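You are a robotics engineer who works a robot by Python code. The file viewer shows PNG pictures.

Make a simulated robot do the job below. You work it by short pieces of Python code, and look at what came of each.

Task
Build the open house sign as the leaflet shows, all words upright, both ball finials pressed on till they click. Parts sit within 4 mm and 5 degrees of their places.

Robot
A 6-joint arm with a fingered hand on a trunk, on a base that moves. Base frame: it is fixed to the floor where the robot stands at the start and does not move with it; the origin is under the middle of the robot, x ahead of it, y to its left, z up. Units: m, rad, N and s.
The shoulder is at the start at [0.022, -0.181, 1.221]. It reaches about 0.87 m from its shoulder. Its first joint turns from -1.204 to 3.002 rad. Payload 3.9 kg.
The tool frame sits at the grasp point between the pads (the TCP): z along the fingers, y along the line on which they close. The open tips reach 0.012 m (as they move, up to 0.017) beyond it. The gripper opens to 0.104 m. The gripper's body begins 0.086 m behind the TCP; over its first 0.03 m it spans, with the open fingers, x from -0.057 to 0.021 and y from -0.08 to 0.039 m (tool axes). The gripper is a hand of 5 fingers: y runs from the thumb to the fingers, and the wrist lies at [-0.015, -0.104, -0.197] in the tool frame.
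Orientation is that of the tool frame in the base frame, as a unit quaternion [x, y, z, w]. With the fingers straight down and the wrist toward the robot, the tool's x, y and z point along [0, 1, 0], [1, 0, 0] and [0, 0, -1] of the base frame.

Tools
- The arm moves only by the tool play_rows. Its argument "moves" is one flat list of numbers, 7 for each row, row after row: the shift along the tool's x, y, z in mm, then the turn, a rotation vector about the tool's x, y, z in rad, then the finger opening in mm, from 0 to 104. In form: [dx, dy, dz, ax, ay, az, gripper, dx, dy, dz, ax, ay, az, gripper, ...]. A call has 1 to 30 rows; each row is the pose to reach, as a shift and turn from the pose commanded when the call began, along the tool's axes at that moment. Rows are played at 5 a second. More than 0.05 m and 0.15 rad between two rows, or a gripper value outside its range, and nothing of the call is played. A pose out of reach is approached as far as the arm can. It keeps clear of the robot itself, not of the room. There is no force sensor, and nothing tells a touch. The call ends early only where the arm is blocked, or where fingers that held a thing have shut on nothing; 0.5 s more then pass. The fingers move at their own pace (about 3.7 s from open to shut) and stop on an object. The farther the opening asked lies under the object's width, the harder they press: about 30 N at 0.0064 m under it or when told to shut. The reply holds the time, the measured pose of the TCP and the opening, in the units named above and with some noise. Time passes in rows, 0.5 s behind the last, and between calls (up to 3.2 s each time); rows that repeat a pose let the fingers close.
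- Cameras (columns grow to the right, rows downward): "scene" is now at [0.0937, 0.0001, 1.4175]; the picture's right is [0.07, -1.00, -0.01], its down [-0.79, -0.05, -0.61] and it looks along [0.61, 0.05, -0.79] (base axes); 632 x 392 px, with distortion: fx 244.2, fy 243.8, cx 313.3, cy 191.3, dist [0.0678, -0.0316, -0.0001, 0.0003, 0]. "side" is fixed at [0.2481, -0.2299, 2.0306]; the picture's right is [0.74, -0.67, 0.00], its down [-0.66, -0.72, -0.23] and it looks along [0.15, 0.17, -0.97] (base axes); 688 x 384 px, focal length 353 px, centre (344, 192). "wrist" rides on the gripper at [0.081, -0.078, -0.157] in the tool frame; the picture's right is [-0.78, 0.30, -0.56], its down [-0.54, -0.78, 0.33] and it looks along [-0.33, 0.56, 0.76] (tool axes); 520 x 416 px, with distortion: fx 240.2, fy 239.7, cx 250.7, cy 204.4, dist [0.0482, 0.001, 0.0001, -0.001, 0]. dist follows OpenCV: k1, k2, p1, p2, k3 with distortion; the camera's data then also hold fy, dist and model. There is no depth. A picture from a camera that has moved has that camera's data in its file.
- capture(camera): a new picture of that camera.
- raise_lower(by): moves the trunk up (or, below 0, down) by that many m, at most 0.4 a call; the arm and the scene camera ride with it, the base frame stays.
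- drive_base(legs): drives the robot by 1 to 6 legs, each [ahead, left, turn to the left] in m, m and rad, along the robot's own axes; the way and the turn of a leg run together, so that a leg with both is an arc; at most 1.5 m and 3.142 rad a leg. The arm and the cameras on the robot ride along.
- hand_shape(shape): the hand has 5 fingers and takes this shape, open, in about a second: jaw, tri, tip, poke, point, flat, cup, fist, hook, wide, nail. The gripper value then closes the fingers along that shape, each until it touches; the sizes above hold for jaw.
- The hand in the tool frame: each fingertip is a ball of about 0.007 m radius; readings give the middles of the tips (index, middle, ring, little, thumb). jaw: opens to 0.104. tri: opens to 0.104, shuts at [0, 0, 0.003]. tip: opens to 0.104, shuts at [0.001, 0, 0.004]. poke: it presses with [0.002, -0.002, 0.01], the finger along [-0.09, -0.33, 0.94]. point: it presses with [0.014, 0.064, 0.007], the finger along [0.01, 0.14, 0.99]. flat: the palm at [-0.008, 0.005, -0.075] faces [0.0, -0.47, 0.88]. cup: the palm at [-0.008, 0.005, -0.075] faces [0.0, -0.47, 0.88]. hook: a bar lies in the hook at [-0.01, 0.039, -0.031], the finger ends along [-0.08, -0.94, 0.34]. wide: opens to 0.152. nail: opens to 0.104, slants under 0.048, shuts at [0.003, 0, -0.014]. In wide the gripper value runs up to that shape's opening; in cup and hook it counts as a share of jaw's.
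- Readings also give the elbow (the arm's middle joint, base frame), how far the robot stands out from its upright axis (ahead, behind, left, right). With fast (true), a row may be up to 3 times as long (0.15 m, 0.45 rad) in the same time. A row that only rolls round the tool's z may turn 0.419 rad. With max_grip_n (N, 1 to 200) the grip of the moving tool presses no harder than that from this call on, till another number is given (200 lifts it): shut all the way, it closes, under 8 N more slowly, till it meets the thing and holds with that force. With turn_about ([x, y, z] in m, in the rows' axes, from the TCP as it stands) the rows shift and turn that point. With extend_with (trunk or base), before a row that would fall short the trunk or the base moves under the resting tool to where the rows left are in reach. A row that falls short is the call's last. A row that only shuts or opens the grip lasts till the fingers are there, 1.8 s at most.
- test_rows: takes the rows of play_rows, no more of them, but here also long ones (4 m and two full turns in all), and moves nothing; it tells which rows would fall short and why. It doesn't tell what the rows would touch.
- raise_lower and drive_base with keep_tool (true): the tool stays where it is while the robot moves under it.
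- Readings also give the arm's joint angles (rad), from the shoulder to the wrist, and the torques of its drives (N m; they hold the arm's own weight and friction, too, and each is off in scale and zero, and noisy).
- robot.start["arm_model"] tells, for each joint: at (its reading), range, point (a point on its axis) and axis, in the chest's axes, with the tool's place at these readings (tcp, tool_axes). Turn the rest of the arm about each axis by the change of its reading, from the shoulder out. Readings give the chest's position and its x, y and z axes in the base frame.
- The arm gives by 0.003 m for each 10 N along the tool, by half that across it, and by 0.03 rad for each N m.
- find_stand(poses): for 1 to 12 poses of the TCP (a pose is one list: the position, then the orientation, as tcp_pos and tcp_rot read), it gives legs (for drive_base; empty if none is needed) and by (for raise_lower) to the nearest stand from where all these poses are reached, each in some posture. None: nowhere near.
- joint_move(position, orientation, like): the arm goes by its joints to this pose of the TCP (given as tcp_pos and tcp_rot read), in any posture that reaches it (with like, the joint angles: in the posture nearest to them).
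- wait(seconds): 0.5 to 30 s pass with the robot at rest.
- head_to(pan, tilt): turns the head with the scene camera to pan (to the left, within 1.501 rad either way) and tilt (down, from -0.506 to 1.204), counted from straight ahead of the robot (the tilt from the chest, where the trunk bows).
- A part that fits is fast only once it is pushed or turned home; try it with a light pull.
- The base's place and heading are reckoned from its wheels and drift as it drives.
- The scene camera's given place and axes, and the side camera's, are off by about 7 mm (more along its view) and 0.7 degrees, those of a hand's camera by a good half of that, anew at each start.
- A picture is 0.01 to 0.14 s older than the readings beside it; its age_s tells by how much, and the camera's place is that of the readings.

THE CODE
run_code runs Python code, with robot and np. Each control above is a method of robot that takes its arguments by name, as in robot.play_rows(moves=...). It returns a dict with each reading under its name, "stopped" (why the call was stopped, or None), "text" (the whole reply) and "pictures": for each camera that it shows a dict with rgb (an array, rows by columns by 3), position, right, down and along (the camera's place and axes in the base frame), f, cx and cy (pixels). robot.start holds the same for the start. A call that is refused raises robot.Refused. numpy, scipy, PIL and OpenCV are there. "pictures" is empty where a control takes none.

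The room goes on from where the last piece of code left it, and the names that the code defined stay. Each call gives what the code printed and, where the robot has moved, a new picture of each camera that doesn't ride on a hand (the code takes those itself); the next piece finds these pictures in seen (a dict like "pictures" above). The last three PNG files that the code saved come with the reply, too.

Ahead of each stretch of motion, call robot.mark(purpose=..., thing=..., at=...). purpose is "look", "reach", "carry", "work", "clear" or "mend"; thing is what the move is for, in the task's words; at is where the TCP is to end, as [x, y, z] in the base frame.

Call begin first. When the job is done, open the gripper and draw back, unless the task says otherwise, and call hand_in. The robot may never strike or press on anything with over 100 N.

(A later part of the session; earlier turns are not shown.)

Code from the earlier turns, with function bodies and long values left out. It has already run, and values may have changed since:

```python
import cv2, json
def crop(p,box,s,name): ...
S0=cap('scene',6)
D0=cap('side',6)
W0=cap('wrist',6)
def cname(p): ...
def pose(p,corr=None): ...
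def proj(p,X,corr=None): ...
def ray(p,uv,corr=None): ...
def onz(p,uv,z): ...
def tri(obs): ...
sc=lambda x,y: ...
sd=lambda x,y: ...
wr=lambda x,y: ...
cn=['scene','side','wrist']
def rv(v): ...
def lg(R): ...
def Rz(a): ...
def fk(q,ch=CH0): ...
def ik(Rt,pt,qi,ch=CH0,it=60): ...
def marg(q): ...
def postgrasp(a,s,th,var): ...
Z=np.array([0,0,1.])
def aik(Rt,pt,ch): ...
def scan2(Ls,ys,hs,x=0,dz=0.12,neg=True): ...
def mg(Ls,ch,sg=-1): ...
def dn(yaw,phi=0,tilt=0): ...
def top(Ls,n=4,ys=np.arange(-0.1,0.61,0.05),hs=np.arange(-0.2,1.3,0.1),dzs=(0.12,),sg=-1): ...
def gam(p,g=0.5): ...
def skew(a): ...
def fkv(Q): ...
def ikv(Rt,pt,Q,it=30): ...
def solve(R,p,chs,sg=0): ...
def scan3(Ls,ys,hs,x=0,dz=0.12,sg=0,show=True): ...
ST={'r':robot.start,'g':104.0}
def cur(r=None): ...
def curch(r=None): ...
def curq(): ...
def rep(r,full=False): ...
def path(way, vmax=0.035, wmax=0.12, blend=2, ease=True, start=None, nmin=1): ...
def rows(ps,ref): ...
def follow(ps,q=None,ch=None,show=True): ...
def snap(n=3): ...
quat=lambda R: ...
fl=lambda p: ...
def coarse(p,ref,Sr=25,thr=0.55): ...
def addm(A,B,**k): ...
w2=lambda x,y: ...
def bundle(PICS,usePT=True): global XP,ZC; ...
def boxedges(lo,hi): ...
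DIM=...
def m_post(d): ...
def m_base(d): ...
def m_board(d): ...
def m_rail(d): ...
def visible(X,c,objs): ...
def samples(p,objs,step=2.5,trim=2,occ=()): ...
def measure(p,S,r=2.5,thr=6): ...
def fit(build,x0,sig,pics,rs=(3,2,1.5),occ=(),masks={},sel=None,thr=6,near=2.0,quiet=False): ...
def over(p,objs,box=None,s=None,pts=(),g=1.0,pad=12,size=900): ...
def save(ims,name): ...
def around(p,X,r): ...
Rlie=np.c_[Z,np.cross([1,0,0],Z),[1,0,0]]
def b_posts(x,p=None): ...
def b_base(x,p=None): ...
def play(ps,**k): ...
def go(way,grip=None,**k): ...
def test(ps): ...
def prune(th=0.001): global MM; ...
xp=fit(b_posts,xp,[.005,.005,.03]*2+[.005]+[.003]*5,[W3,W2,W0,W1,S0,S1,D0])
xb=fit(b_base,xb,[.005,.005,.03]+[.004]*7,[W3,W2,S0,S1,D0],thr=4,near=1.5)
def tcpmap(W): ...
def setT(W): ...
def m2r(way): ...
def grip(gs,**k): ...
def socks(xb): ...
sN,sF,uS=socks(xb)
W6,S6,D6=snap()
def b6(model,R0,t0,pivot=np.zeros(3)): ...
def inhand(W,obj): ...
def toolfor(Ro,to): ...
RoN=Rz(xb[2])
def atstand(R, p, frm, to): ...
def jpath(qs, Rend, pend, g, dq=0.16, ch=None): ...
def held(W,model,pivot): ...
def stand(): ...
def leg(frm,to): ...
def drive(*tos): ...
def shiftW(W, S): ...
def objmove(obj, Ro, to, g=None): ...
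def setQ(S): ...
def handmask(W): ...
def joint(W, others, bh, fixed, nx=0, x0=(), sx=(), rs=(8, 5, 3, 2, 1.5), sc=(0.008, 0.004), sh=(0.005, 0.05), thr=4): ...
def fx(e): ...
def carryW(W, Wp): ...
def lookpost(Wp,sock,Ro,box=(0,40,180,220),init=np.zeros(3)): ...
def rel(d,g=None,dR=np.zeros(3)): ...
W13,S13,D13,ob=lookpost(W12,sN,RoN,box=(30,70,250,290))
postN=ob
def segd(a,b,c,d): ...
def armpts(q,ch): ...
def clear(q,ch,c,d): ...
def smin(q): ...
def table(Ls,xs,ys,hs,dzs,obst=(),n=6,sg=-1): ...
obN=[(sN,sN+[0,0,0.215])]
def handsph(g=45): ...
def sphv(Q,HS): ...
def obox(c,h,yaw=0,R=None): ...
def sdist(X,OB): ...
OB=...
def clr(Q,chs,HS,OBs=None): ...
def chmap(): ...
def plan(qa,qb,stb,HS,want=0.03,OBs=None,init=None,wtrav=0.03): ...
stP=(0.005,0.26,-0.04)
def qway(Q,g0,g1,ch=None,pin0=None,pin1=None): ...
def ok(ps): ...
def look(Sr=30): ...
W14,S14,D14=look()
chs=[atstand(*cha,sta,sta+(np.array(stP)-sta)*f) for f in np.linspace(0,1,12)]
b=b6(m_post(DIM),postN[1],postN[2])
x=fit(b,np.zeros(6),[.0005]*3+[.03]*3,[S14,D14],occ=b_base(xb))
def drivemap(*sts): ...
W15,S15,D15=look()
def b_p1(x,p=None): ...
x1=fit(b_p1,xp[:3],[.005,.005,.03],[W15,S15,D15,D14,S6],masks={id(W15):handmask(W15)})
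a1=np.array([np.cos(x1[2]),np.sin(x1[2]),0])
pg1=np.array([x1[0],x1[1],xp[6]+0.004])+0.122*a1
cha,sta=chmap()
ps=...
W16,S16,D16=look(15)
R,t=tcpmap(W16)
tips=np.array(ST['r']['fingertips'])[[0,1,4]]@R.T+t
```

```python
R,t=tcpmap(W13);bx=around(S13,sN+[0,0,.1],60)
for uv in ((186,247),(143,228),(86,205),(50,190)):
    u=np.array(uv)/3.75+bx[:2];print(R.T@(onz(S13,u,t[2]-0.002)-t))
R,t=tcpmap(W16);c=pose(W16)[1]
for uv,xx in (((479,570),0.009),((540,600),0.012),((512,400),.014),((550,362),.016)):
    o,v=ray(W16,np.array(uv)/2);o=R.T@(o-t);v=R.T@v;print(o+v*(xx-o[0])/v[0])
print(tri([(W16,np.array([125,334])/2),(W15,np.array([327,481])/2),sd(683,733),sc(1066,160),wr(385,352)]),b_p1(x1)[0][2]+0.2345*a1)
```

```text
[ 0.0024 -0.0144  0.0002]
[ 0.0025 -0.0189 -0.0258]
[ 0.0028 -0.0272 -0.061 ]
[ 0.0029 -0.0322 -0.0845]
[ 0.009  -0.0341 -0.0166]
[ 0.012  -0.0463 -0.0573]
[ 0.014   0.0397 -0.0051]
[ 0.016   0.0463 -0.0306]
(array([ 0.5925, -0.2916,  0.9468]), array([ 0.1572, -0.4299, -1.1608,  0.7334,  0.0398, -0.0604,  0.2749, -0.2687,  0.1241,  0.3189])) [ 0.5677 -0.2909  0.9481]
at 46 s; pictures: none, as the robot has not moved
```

```python
pg1=np.array([x1[0],x1[1],xp[6]+0.0035])+0.14*a1;Rp1=postgrasp(a1,Z,0.14,1);setT(W16)
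go(m2r([(Rp1,pg1+[0,0,0.018],35),(Rp1,pg1,35)]),vmax=0.011)
if np.linalg.norm(cur()[1]-ST['cmd'][1])<0.004: grip([0],max_grip_n=28)
W17,S17,D17=look(15);carryW(W17,W16);coarse(W17,W16,8)
R,t=tcpmap(W17);tips=np.array(ST['r']['fingertips'])[[0,1,4]]@R.T+t;print(t-pg1)
save([over(W17,b_p1(x1),(0,0,520,416),s=2,pts=tips)],'a.png')
```

```text
tcp in map [ 0.4558 -0.2847  0.9943] cmd-map mm [-3.8 -9.9 -1.8] mrad [  6.2   3.6 -20.4]
t 47.4 stop None tcp [0.4684, -0.2961, 0.9523] w 0.0359 q [0.756, 0.307, 0.0, 1.028, -0.485, -1.78, 1.236] tq [17.66, 4.14, 0.95, 6.08, -1.39, 0.14, -0.02] base [0.0043, 0.252, -0.051]
  off mm [-1.1 -2.1  2.6] mrad [-10.  -1.   8.]
t 49.2 stop None tcp [0.4684, -0.296, 0.9523] w 0.017 q [0.754, 0.305, 0.0, 1.028, -0.485, -1.78, 1.236] tq [17.48, 4.39, 0.9, 6.5, -1.45, 0.02, -0.07] base [0.0043, 0.252, -0.051]
  off mm [-1.1 -2.   2.6] mrad [-10.  -1.   8.]
[[0.0077, 0.0147, 0.0038], [-0.0107, 0.0158, 0.0033], [-0.0245, -0.0068, -0.0613], [-0.0365, -0.0069, -0.0669], [-0.0007, -0.0169, 0.0018]]
scene 223 [-0.0002  0.0042 -0.     -0.0004 -0.0093 -0.0107] 0.033895774937647616
scene 362 [-0.0001 -0.0002  0.0001  0.     -0.0003 -0.0001] 0.03180263152138707
wrist 19 [-0.     -0.0006  0.0005  0.0008 -0.0009 -0.0005] 0.01654500176535123
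[-0.0006  0.0002  0.0006]
at 49 s; pictures: scene, side, a.png
```

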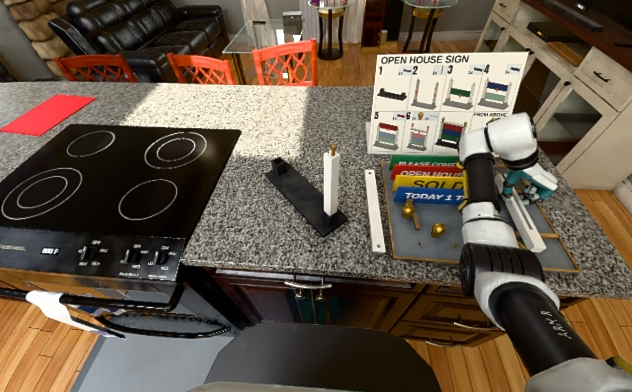

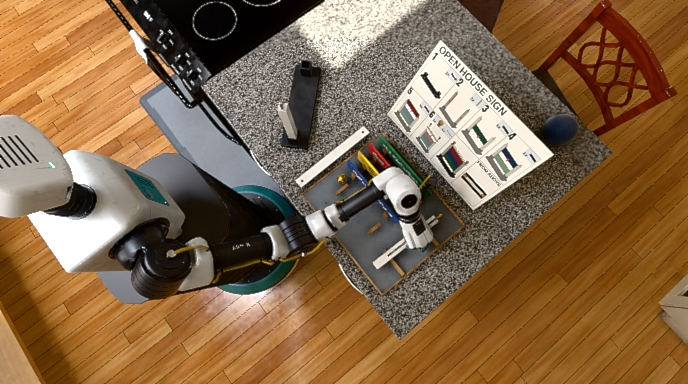

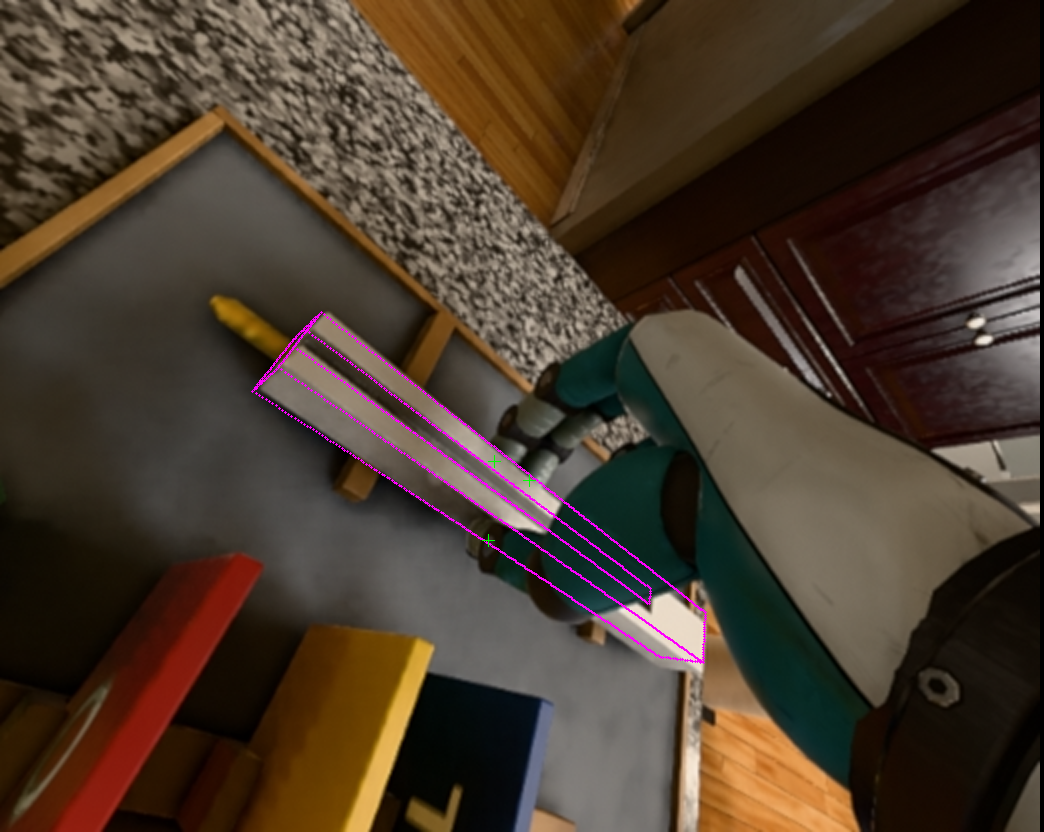

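```python
o1=b_p1(x1)[0];b=b6(o1[0],o1[1],o1[2],np.array([0,0,.14]))
x=fit(b,np.zeros(6),[.002]*3+[.03]*3,[W17,S17,D17],rs=(5,3,2,1.5),masks={id(W17):handmask(W17)});print(x);print(inhand(W17,b(x)[0]));setT(W17)
OB.pop('post1')
def withobj(pts,r,g):
    Ri,ti=ST['in'];return np.vstack([handsph(g),np.c_[np.array(pts)@Ri.T+ti,np.full(len(pts),r)]])
HSp=withobj([[0,0,z] for z in np.linspace(0.008,0.245,10)],0.017,24)
RoF=Rz(xb[2]+np.pi)
Ls=[toolfor(RoF,sF+[0,0,d]) for d in (-0.046,0.05)]
for cx in (-0.03,-0.075):
    CH0=(np.eye(3),np.array([cx,-0.015,1.291]));print(cx)
    table(Ls,[-0.02,-0.06],np.arange(0.4,0.66,0.05),np.arange(-0.1,0.6,0.1),[0],obN,n=6)
```

```text
wrist 267 res 0.12; scene 156 res 0.13; side 77 res 0.25; sd [0.1  0.1  0.18 2.54 1.43 0.84]
[-0.0011  0.001  -0.     -0.0044 -0.0019 -0.0275]
(array([[-0.1405, -0.0305,  0.9896],
       [-0.0021,  0.9995,  0.0305],
       [-0.9901,  0.0022, -0.1405]]), array([-0.1386, -0.0051,  0.0238]))
tcp in map [ 0.4728 -0.2838  0.9522] cmd-map mm [ -3.4 -10.2  -2.5] mrad [  8.5   4.6 -23.4]
-0.03
  0.41 marg 0.42 smin 0.077 clear 0.111 [-0.02  0.6   0.1   0.  ] [ 0.16  0.27  0.    1.8   0.02 -0.49  1.71]
  0.41 marg 0.42 smin 0.074 clear 0.111 [-0.02  0.65  0.    0.  ] [ 0.25  0.27  0.    1.72  0.28 -0.49  1.47]
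  0.40 marg 0.40 smin 0.068 clear 0.111 [-0.02  0.55  0.2   0.  ] [ 0.09  0.25  0.    1.85 -0.22 -0.5   1.93]
  0.40 marg 0.58 smin 0.066 clear 0.111 [-0.02  0.65  0.1   0.  ] [ 0.13  0.43  0.    1.75  0.1  -0.41  1.8 ]
  0.39 marg 0.39 smin 0.070 clear 0.111 [-0.06  0.6   0.1   0.  ] [ 0.29  0.24  0.    1.65  0.07 -0.46  1.63]
  0.39 marg 0.39 smin 0.066 clear 0.111 [-0.06  0.65  0.    0.  ] [ 0.38  0.24  0.    1.56  0.33 -0.47  1.38]
-0.075
  0.38 marg 0.38 smin 0.065 clear 0.111 [-0.02  0.65  0.    0.  ] [ 0.4   0.23  0.    1.54  0.34 -0.46  1.36]
  0.37 marg 0.52 smin 0.062 clear 0.111 [-0.02  0.65  0.1   0.  ] [ 0.29  0.37  0.    1.6   0.2  -0.41  1.63]
  0.37 marg 0.37 smin 0.069 clear 0.111 [-0.02  0.6   0.1   0.  ] [ 0.3   0.22  0.    1.63  0.06 -0.46  1.62]
  0.36 marg 0.52 smin 0.060 clear 0.111 [-0.02  0.6   0.2   0.  ] [ 0.19  0.37  0.    1.67 -0.11 -0.43  1.93]
  0.36 marg 0.36 smin 0.063 clear 0.111 [-0.02  0.55  0.2   0.  ] [ 0.23  0.21  0.    1.69 -0.2  -0.47  1.85]
  0.36 marg 0.48 smin 0.059 clear 0.111 [-0.02  0.45  0.5   0.  ] [ 0.03  0.33  0.    1.81 -0.68 -0.64  2.45]
at 49 s; pictures: none, as the robot has not moved
```

```python
stF=(-0.03,0.56,0.17);cha,sta=chmap();chF=atstand(*cha,sta,stF)
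Rl=rv([0,-0.25,0])@Rp1;wl=m2r([(Rp1,pg1+[0,-0.003,0.03],0),(Rl,pg1+[-0.005,-0.008,0.09],0)])
qa,e=ik(*wl[-1][:2],curq(),curch());print(qa,e)
qb=ik(*toolfor(RoF,sF+[0,0,0.03]),np.array([.2,.25,0,1.8,0,-.5,1.7]),chF)[0];print(qb)
res=[]
for init in (None,np.array([0.0,0.4,0,2.1,-0.6,-1.2,1.5]),np.array([1.0,0.25,0,1.4,-0.3,-1.2,1.4])):
    res.append(plan(qa,qb,stF,HSp,want=0.045,wtrav=0.06,init=init))
```

```text
[ 0.7046  0.4161  0.      1.3955 -0.3189 -1.8935  1.2633] 1.233388002061579e-05
[ 0.3185  0.169   0.      1.9098 -0.0858 -0.7679  1.6593]
clear [0.057 0.061 0.063 0.065 0.068 0.072 0.075 0.079 0.082 0.086 0.093 0.099 0.099 0.099 0.098 0.097 0.096 0.095 0.094 0.087 0.068 0.058 0.059 0.061
 0.059 0.059 0.052 0.048 0.045 0.045 0.045 0.045 0.046 0.046 0.045 0.037 0.029 0.021] marg 0.11 smin 0.066 travel q [ 0.57  0.47  0.    2.14  0.03 -1.58  1.16] tcp [ 0.51  -0.167  1.229] [0.553 0.251 1.229]
cost 3.3663689899931364
clear [0.057 0.061 0.063 0.065 0.068 0.072 0.076 0.08  0.082 0.087 0.094 0.099 0.1   0.1   0.098 0.097 0.096 0.095 0.094 0.087 0.068 0.058 0.059 0.061
 0.059 0.059 0.052 0.048 0.045 0.045 0.045 0.044 0.046 0.046 0.045 0.037 0.029 0.021] marg 0.11 smin 0.066 travel q [ 0.57  0.47  0.    2.14  0.03 -1.58  1.16] tcp [ 0.51  -0.168  1.229] [0.553 0.25  1.229]
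cost 3.366454954341384
clear [0.057 0.061 0.063 0.065 0.068 0.072 0.075 0.079 0.082 0.086 0.093 0.099 0.1   0.1   0.098 0.097 0.096 0.095 0.094 0.087 0.068 0.058 0.059 0.061
 0.059 0.059 0.052 0.048 0.045 0.045 0.045 0.045 0.046 0.046 0.045 0.038 0.029 0.021] marg 0.11 smin 0.066 travel q [ 0.57  0.47  0.    2.14  0.03 -1.58  1.16] tcp [ 0.51  -0.167  1.229] [0.553 0.251 1.229]
cost 3.3663302536325324
at 49 s; pictures: none, as the robot has not moved
```

```python
QA,QB=res[0]
ps=path(wl+qway(QA,0,0),start=ST['cmd'],vmax=0.024)
if ok(ps):
    robot.mark(purpose='carry',thing='second post',at=fl(Ls[0][1]))
    play(ps)
    W18,S18,D18=look(15)
    cha,sta=chmap();chs=[atstand(*cha,sta,sta+(np.array(stF)-sta)*f) for f in np.linspace(0,1,12)]
    b=held(W18,m_post(DIM),[0,0,0.14]);x=fit(b,np.zeros(6),[.002]*3+[.05]*3,[W18],rs=(8,5,3,2,1.5),masks={id(W18):handmask(W18)});print(x)
    c=clr(np.tile(curq(),(12,1)),chs,HSp);print(c.min(1),c.argmin(1),c[:,-6:].min())
    save([over(W18,b(x),(0,0,520,416),s=2)],'a.png')
```

```text
16 every row is in reach
t 53.5 stop None tcp [0.5056, -0.1765, 1.2304] w 0.0158 q [0.583, 0.456, 0.0, 2.145, 0.037, -1.59, 1.143] tq [14.54, 4.64, 0.93, 4.15, -0.74, 1.03, -0.14] base [0.0043, 0.252, -0.051]
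  off mm [0.5 1.  1.3] mrad [ 0. -6. 14.]
scene 214 [-0.0002  0.0041  0.     -0.0004 -0.0094 -0.0107] 0.0318653155309363
scene 355 [-0.     -0.0003  0.0001 -0.     -0.0003 -0.    ] 0.03139457891010977
wrist 253 res 0.12; sd [0.27 0.09 0.18 1.21 2.66 2.37]
[ 0.0014  0.0008 -0.     -0.0368 -0.0227  0.0398]
[0.0996 0.0985 0.0974 0.0964 0.0954 0.0945 0.0887 0.0708 0.0616 0.0635 0.0649 0.0583] [29 29 29 29 29 29 33 33 33 33 15 19] 0.06156214352389442
at 54 s; pictures: scene, side, a.png
```

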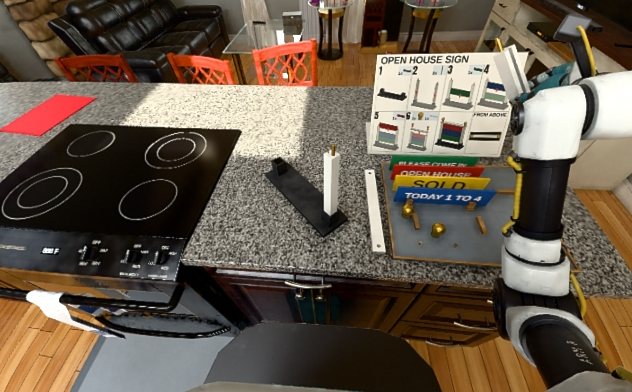

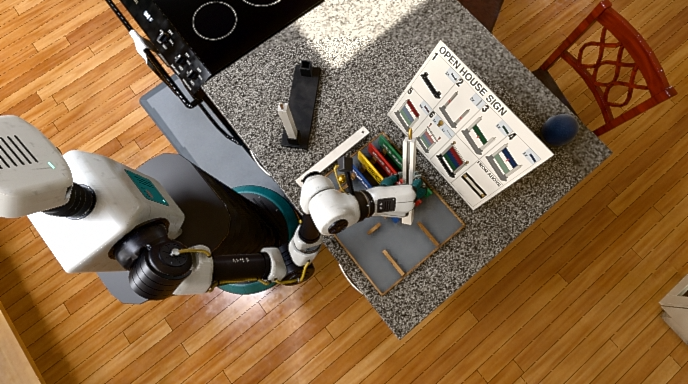

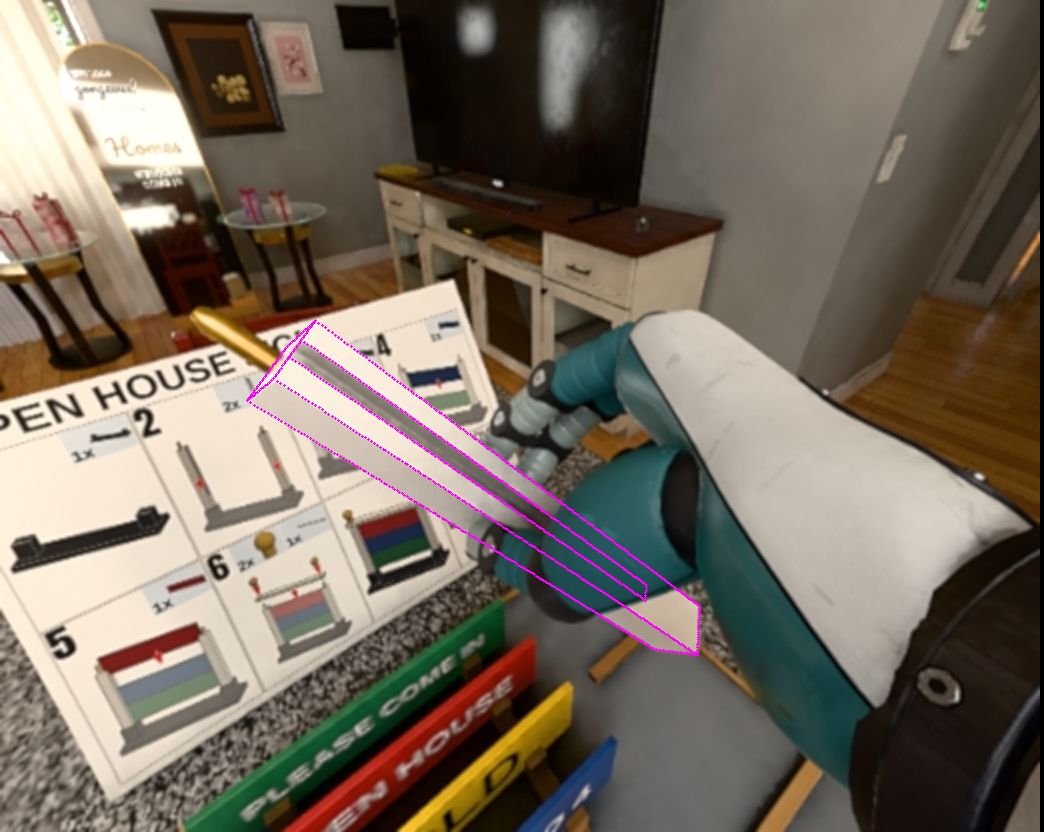

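```python
inhand(W18,b(x)[0])
def drivemap(*sts):
    a=stand();sta=chmap()[1];legs=[];f=sta
    for to in sts: legs.append(leg(np.array(f),to));f=to
    pre=cur();r=robot.drive_base(legs=legs);rep(r)
    if r['stopped']: print(r['text'])
    ST['cmd']=atstand(*pre,a,stand());print('chest',r['chest position'],'lag',(ST['cmd'][1]-cur()[1])*1000)
drivemap(stF)
W19,S19,D19=look();print(chmap()[1])
coarse(W19,D0,15)
b=held(W19,m_post(DIM),[0,0,0.14]);x=fit(b,np.zeros(6),[.002]*3+[.05]*3,[W19,S19,D19],rs=(8,5,3,2,1.5),masks={id(W19):handmask(W19)});print(x);print(inhand(W19,b(x)[0]));setT(W19)
save([over(W19,b(x)+b_base(xb),(0,0,520,416),s=2)],'a.png')
cha,sta=chmap();tg=toolfor(RoF,sF+[0,0,0.02]);qb=ik(*tg,np.array([.2,.25,0,1.8,0,-.5,1.7]),cha)[0]
QA,QB=plan(curq(),qb,None,HSp,want=0.045,wtrav=0.045)
ps=path(qway(np.vstack([QA,QB[1:]]),0,0,pin0=ST['cmd'],pin1=m2r([(*tg,0)])[0]),start=ST['cmd'],vmax=0.02)
ok(ps+m2r([(*Ls[0],0)]))
```

```text
t 56.2 stop None tcp [0.5535, 0.232, 1.2319] w 0.0158 q [0.534, 0.578, 0.0, 2.023, 0.133, -1.442, 1.234] tq [13.76, 7.28, 0.93, 4.09, -0.95, 1.15, -0.14] base [-0.0227, 0.5522, 0.145]
chest [-0.0938, 0.5408, 1.2937] lag [-1.0489 -2.4688 -1.5   ]
scene 325 [-0.0074  0.0104  0.0009 -0.0001 -0.0128 -0.0135] 0.03890076023381539
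scene 345 [ 0.0001  0.0001 -0.0001 -0.0001  0.0002 -0.0002] 0.03596827121190671
[-0.0299  0.5625  0.1637]
wrist 185 [ 0.0003  0.0008  0.0002 -0.0008 -0.0007  0.0001] 0.04859436262350414
wrist 217 res 0.13; scene 129 res 0.26; side 167 res 0.24; sd [0.11 0.07 0.09 1.08 2.19 2.4 ]
[-0.0007 -0.0001  0.0011  0.0138  0.0027  0.0092]
(array([[-0.1626,  0.023 ,  0.9864],
       [ 0.0137,  0.9997, -0.021 ],
       [-0.9866,  0.0101, -0.1629]]), array([-0.1367,  0.0021,  0.0268]))
tcp in map [0.553  0.2546 1.2319] cmd-map mm [ -0.6 -25.1  -1.5] mrad [ -1.4   1.3 -12.6]
clear [0.059 0.061 0.057 0.053 0.05  0.048 0.046 0.045 0.045 0.045 0.046 0.045 0.045 0.045 0.045 0.045 0.045 0.045 0.045 0.045 0.045 0.045 0.045 0.045
 0.045 0.045 0.045 0.045 0.047 0.047 0.045 0.045 0.04  0.034 0.028 0.022 0.016 0.01 ] marg 0.49 smin 0.073 travel q [ 0.43  0.41  0.    1.93  0.05 -1.1   1.48] tcp [0.588 0.311 1.195] [0.588 0.311 1.195]
cost 0.5872931333987851
11 every row is in reach
at 56 s; pictures: scene, side, a.png
```

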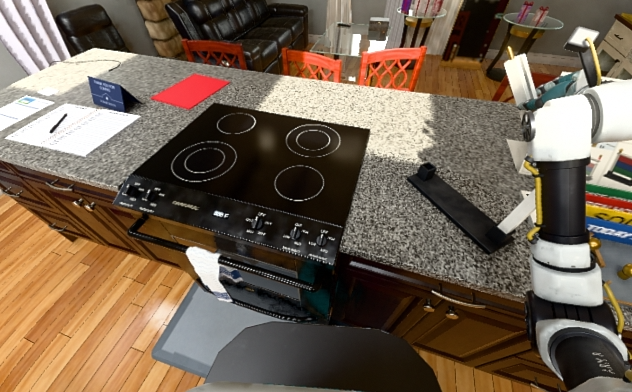

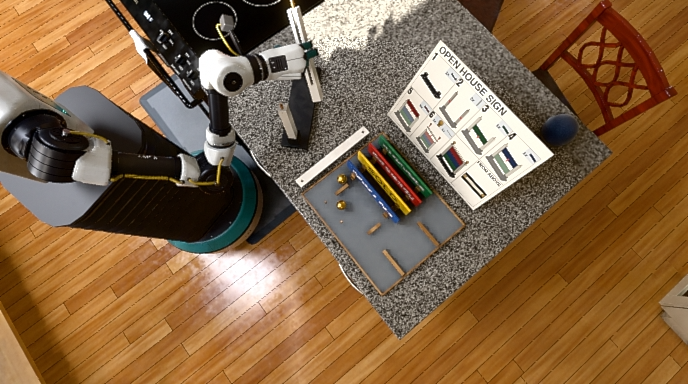

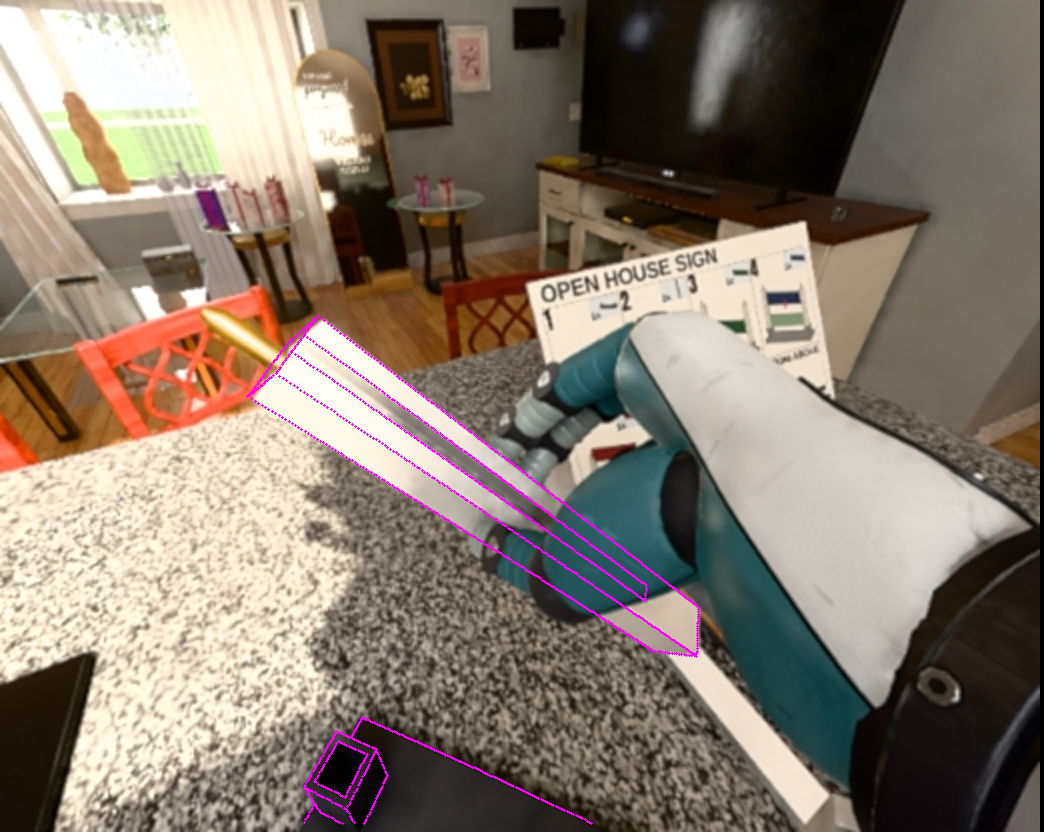

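```python
tg=toolfor(RoF,sF+[0,0,0.012])
ps=path(qway(np.vstack([QA,QB[1:]]),0,0,pin0=ST['cmd'],pin1=m2r([(*tg,0)])[0]),start=ST['cmd'],vmax=0.02)
play(ps)
def lookpost2(Wp,sock,Ro,extra=()):
    W,S,D=look(20);carryW(W,Wp);coarse(W,D0,10)
    b=held(W,m_post(DIM),[0,0,0.13]);x=fit(b,np.zeros(6),[.002]*3+[.05]*3,[W],rs=(8,5,3,2,1.5),masks={id(W):handmask(W)},occ=b_base(xb),quiet=True);inhand(W,b(x)[0])
    o,x=joint(W,[S,D],held(W,m_post(DIM),[0,0,0]),lambda e:b_base(xb),rs=(3,2,1.5),sc=(0.001,0.002))
    Ri,ti=inhand(W,o[0]);Rb=Rz(xb[2])
    print('post tilt (u,n,z) mrad',(Rb.T@lg(o[0][1]@Ro.T)*1000).round(1),'foot mm',(Rb.T@(o[0][2]-sock)*1000).round(2),'in hand',Ri[:,2],ti)
    save([over(W,o,around(W,sock,45),size=800,g=0.7),over(S,o,around(S,sock+[0,0,.1],50),size=500),over(D,o,around(D,sock+[0,0,.1],40),size=500)],'a.png')
    return W,S,D,o[0]
W20,S20,D20,ob=lookpost2(W19,sF,RoF)
save([over(W20,[ob]+b_base(xb),(0,0,520,416),s=2)],'b.png')
```

```text
t 59.5 stop None tcp [0.6155, 0.3311, 1.1287] w 0.0161 q [0.328, 0.251, 0.0, 1.765, -0.035, -0.71, 1.749] tq [14.12, 4.6, 1.03, 7.16, -0.94, 1.12, -0.13] base [-0.0226, 0.5522, 0.145]
  off mm [4.1 1.3 0.9] mrad [ -6.   2. -14.]
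scene 64 [-0.0054  0.011   0.0013 -0.0029 -0.012  -0.0129] 0.031115379386733366
scene 205 [-0.0018 -0.0005 -0.0008  0.0026 -0.0005 -0.0008] 0.03026191634498332
wrist 52 [ 0.0004  0.0017  0.001  -0.0022  0.0005 -0.    ] 0.07080593162429238
wrist 399 res 0.15; scene 201 res 0.25; side 146 res 0.36; sd [0.18 0.09 0.11 0.6  2.05 4.05 0.3  0.16 0.45 0.97 1.5  1.7 ]
[ 0.      0.     -0.     -0.0004  0.0023  0.0033  0.0004 -0.0001 -0.0019 -0.0026 -0.0028  0.0016]
post tilt (u,n,z) mrad [ 2.8 27.5 -3.3] foot mm [-2.78  0.06 10.1 ] in hand [ 0.9899 -0.0138 -0.1413] [-0.1376  0.0007  0.0234]
at 59 s; pictures: scene, side, a.png, b.png
```

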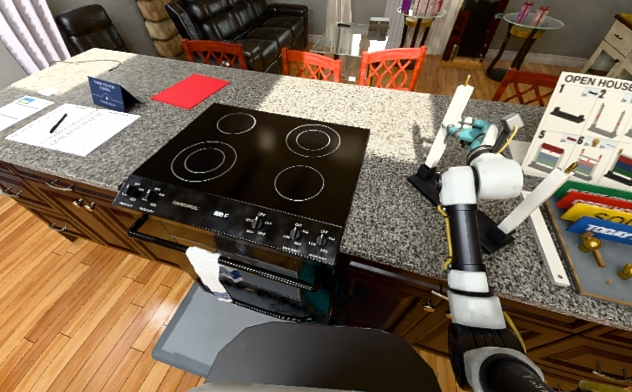

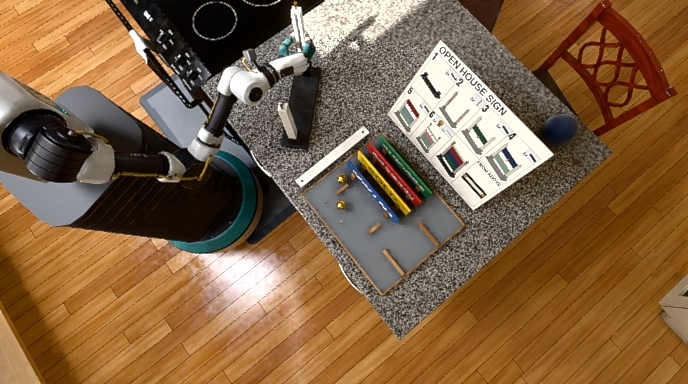

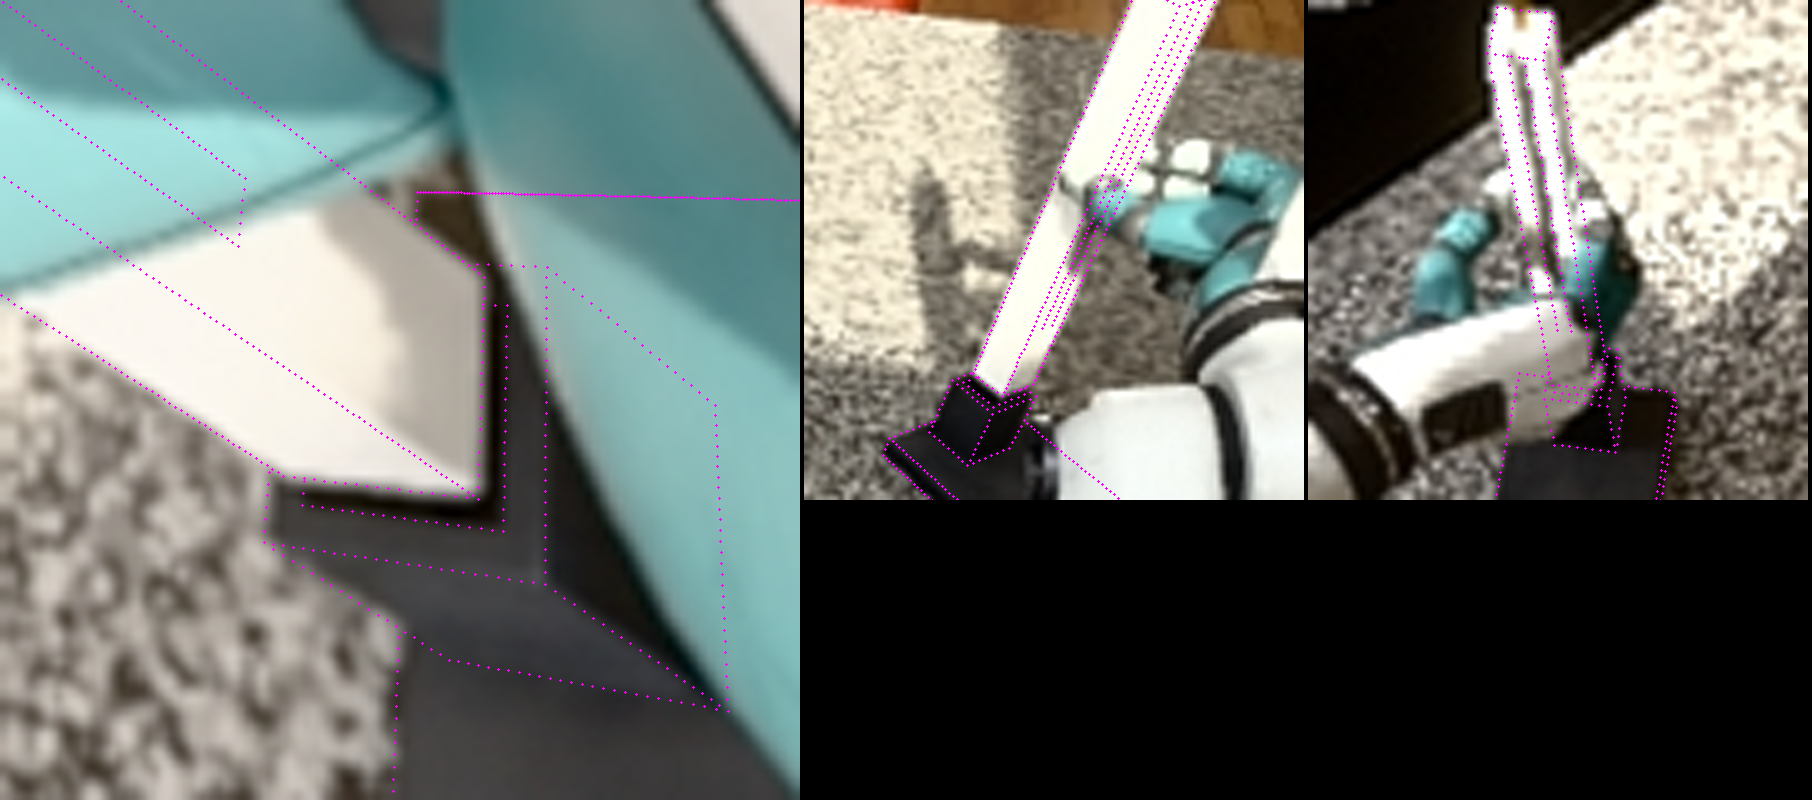

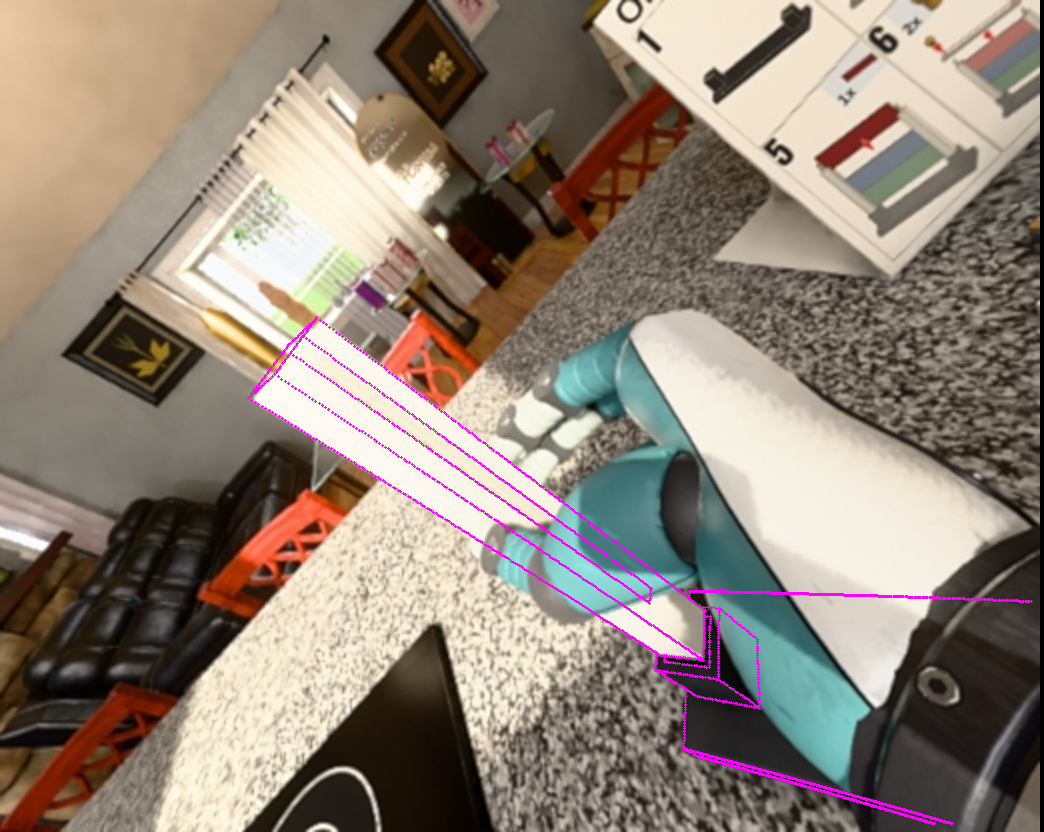

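```python
def jointp(W,S,D,rs=(3,2,1.5),sc=(0.001,0.002),pics=None):
    Rw,tw=pose(W);piv=tcpmap(W)[1];bh=held(W,None,[0,0,0]);pics=pics or [W,S,D]
    def b(x,p):
        _,Ro,to=bh(x[:6])[0];Q=rv(x[9:12]);d=0 if p is None else x[12+cn.index(cname(p))]
        o=[(m_post(dict(DIM,pw=DIM['pw']+d,pd=DIM['pd']+d,pl=DIM['pl']+d,sw=DIM['sw']-d)),Ro,to-Ro[:,2]*d/2)]
        if p is W: return o+[(m,Q.T@R,Q.T@(t-piv-x[6:9])+piv) for m,R,t in b_base(xb)]
        return [(m,Q@R,Q@(t-piv)+piv+x[6:9]) for m,R,t in o]+b_base(xb)
    x=fit(b,np.zeros(15),[.005]*3+[.05]*3+[sc[0]]*3+[sc[1]]*3+[.001,.001,.0005],pics,rs=rs,masks={id(W):handmask(W),id(S):armmask(S,W),id(D):armmask(D,W)},thr=4)
    Q=rv(x[9:12]);W['fit']=(Q@Rw,Q@(tw-piv)+piv+x[6:9]);print(x);return b(x,None),x
def armmask(p,W,g=24,shrink=0.85):
    cha,sta=chmap();X,r=sphv(curq()[None],handsph(g))[:2];X=X[0]@cha[0].T+cha[1];X+=tcpmap(W)[1]-fk(curq(),cha)[1]
    m=np.zeros(p['rgb'].shape[:2],np.uint8);R,t=pose(p)
    for Xi,ri in zip(X,r):
        z=(Xi-t)@R[:,2];u=proj(p,Xi)[0]
        if z>0.05 and np.abs(u).max()<2000: cv2.circle(m,(int(u[0]),int(u[1])),int(shrink*ri*p['f']/z+0.5),1,-1)
    return m
def reportp(W,o,sock,Ro):
    Ri,ti=inhand(W,o[0]);Rb=Rz(xb[2])
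    print('post tilt (u,n,z) mrad',(Rb.T@lg(o[0][1]@Ro.T)*1000).round(1),'foot mm',(Rb.T@(o[0][2]-sock)*1000).round(2),'in hand',Ri[:,2],ti)
o,x=jointp(W20,S20,D20);reportp(W20,o,sF,RoF);ob=o[0]
def lookpost2(Wp,sock,Ro):
    W,S,D=look(20);carryW(W,Wp);coarse(W,W19,10)
    b=held(W,m_post(DIM),[0,0,0.13]);x=fit(b,np.zeros(6),[.002]*3+[.05]*3,[W],rs=(6,4,3),masks={id(W):handmask(W)},occ=b_base(xb),quiet=True);inhand(W,b(x)[0])
    o,x=jointp(W,S,D);reportp(W,o,sock,Ro)
    save([over(W,o,around(W,sock,45),size=800,g=0.7),over(S,o,around(S,sock+[0,0,.03],25),size=500),over(D,o,around(D,sock+[0,0,.1],40),size=500)],'a.png')
    return W,S,D,o[0]
go([objmove(ob,RoF,sF+[0,0,0.003])],nmin=3)
W21,S21,D21,ob=lookpost2(W20,sF,RoF)
```

```text
wrist 399 res 0.16; scene 186 res 0.25; side 102 res 0.33; sd [0.21 0.09 0.12 0.6  1.95 5.33 0.31 0.15 0.43 0.92 1.48 1.69 0.23 0.43 0.07]
[ 0.0002 -0.     -0.0001 -0.0002 -0.0006 -0.0064  0.     -0.0002 -0.0005  0.0016 -0.001   0.0003  0.0006  0.001   0.0001]
post tilt (u,n,z) mrad [ 2.9 25.3 -9.4] foot mm [-2.5  -0.19  9.54] in hand [ 0.9898 -0.0142 -0.1417] [-0.1376  0.0008  0.0236]
t 60.7 stop None tcp [0.6137, 0.3318, 1.1228] w 0.0161 q [0.307, 0.257, 0.0, 1.752, -0.03, -0.658, 1.763] tq [14.46, 4.47, 0.95, 7.04, -1.02, 1.22, -0.09] base [-0.0226, 0.5522, 0.145]
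  off mm [3.5 2.1 1.5] mrad [ -6.   4. -13.]
scene 65 [-0.0054  0.0119  0.0006 -0.0026 -0.0106 -0.0131] 0.03611667332398838
scene 204 [-0.0018 -0.0013 -0.      0.0023 -0.0019 -0.0006] 0.03417655472020442
wrist 36 [ 0.0003 -0.0003  0.0038 -0.0004  0.0036  0.0024] 0.04344850943670053
wrist 388 res 0.15; scene 183 res 0.24; side 93 res 0.31; sd [0.34 0.13 0.12 0.73 2.16 5.24 0.31 0.16 0.39 0.98 1.46 1.71 0.23 0.45 0.08]
[ 0.0001  0.0001  0.0005  0.0009 -0.0028 -0.0168  0.0006 -0.0003 -0.0016 -0.0018 -0.0017  0.0024  0.0007  0.0009  0.0002]
post tilt (u,n,z) mrad [13.2  5.9 -7. ] foot mm [-0.62  1.76  3.86] in hand [ 0.9901 -0.0051 -0.1403] [-0.1376 -0.0004  0.0236]
at 61 s; pictures: scene, side, a.png
```

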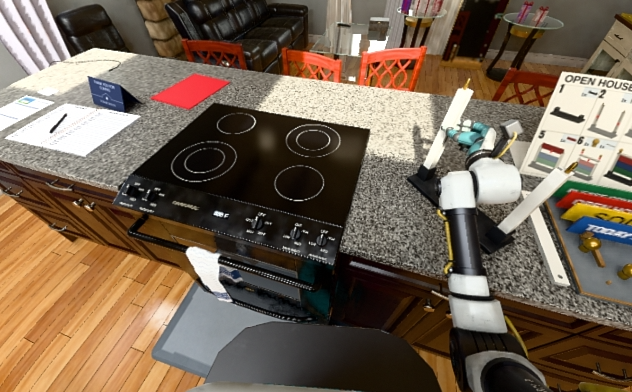

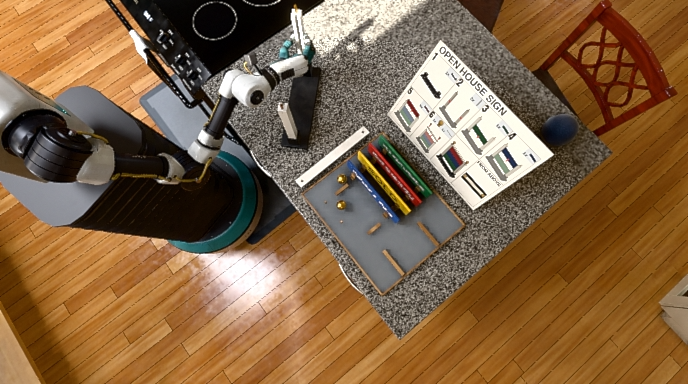

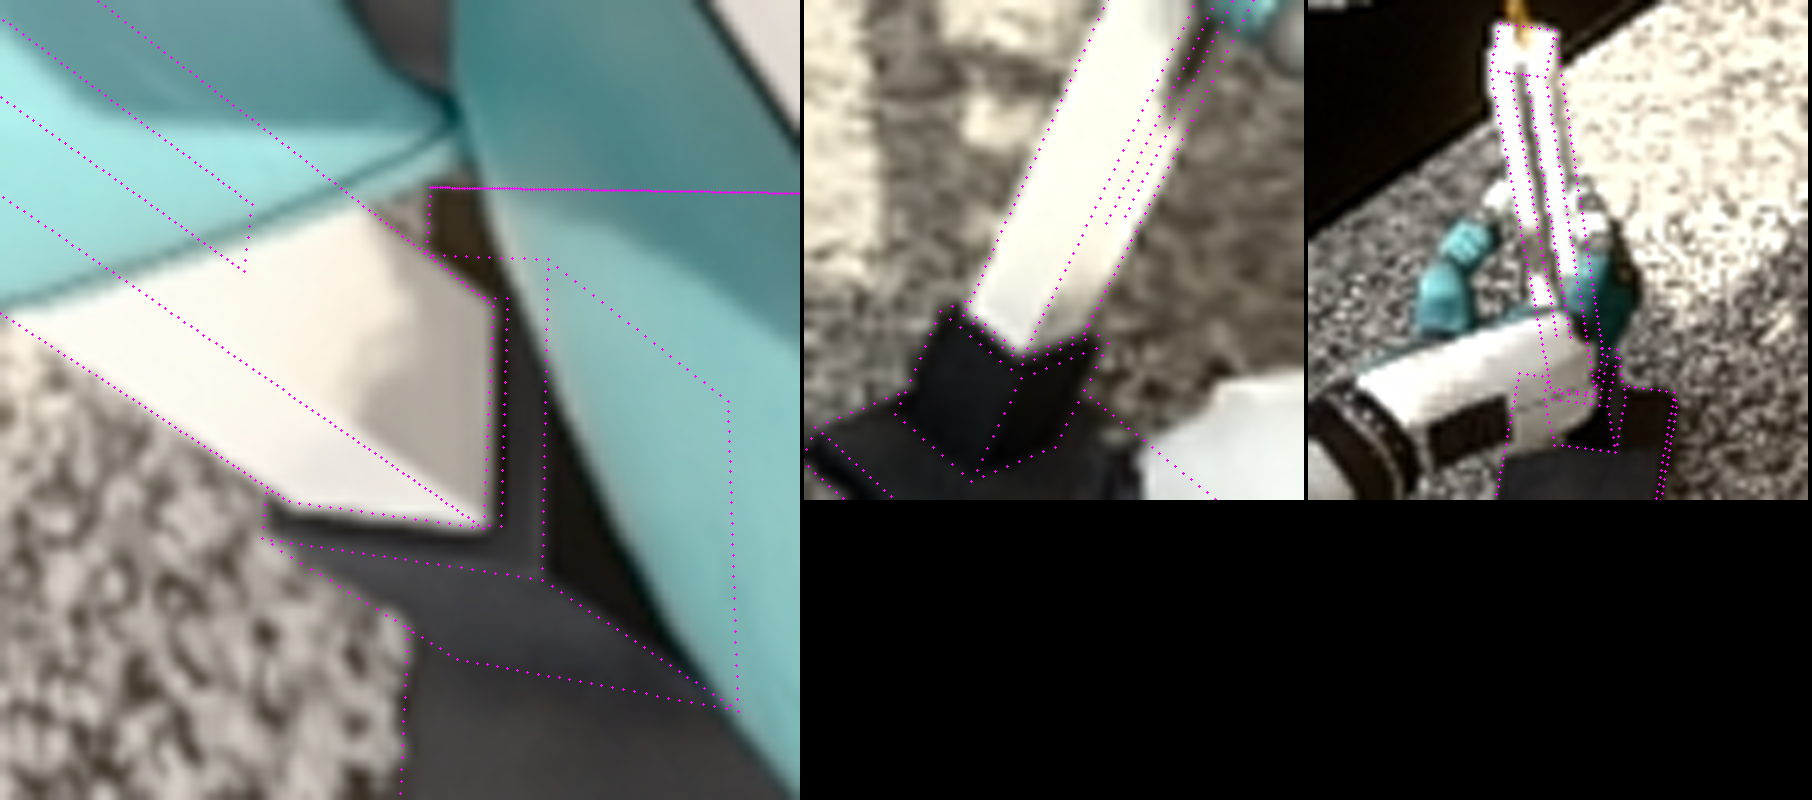

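```python
nS=np.cross(Z,uS)
ob2=(ob[0],rv(-0.4*lg(ob[1]@RoF.T))@ob[1],ob[2]+0.0002*nS)
go([objmove(ob2,RoF,sF+[0,0,0.001])],nmin=2)
W22,S22,D22,ob=lookpost2(W21,sF,RoF)
```

```text
t 61.4 stop None tcp [0.614, 0.3295, 1.12] w 0.0161 q [0.3, 0.258, 0.0, 1.742, -0.037, -0.628, 1.768] tq [13.61, 4.71, 0.94, 6.75, -1.11, 1.27, -0.04] base [-0.0226, 0.5522, 0.145]
  off mm [3.1 0.4 1.6] mrad [ -6.  -2. -16.]
scene 67 [-0.0054  0.0114  0.001  -0.0027 -0.0112 -0.013 ] 0.037289004661829495
scene 203 [-0.0017 -0.001  -0.0003  0.0024 -0.0014 -0.0005] 0.031461321331448744
wrist 35 [-0.0002 -0.0002  0.0031 -0.0012  0.0017  0.0033] 0.03681441028990662
wrist 441 res 0.13; scene 180 res 0.18; side 90 res 0.30; sd [0.42 0.13 0.1  0.74 2.37 5.09 0.31 0.15 0.42 0.98 1.45 1.38 0.23 0.48 0.07]
[-0.0001  0.0001  0.0005  0.0013 -0.0043 -0.0127  0.0009  0.0001 -0.0022 -0.0019 -0.0015 -0.0015  0.0007  0.001   0.0001]
post tilt (u,n,z) mrad [ 1.7 -0.3 -6.8] foot mm [-0.62 -0.9   1.44] in hand [ 0.9901 -0.0056 -0.1405] [-0.1376 -0.0005  0.0233]
at 61 s; pictures: scene, side, a.png
```

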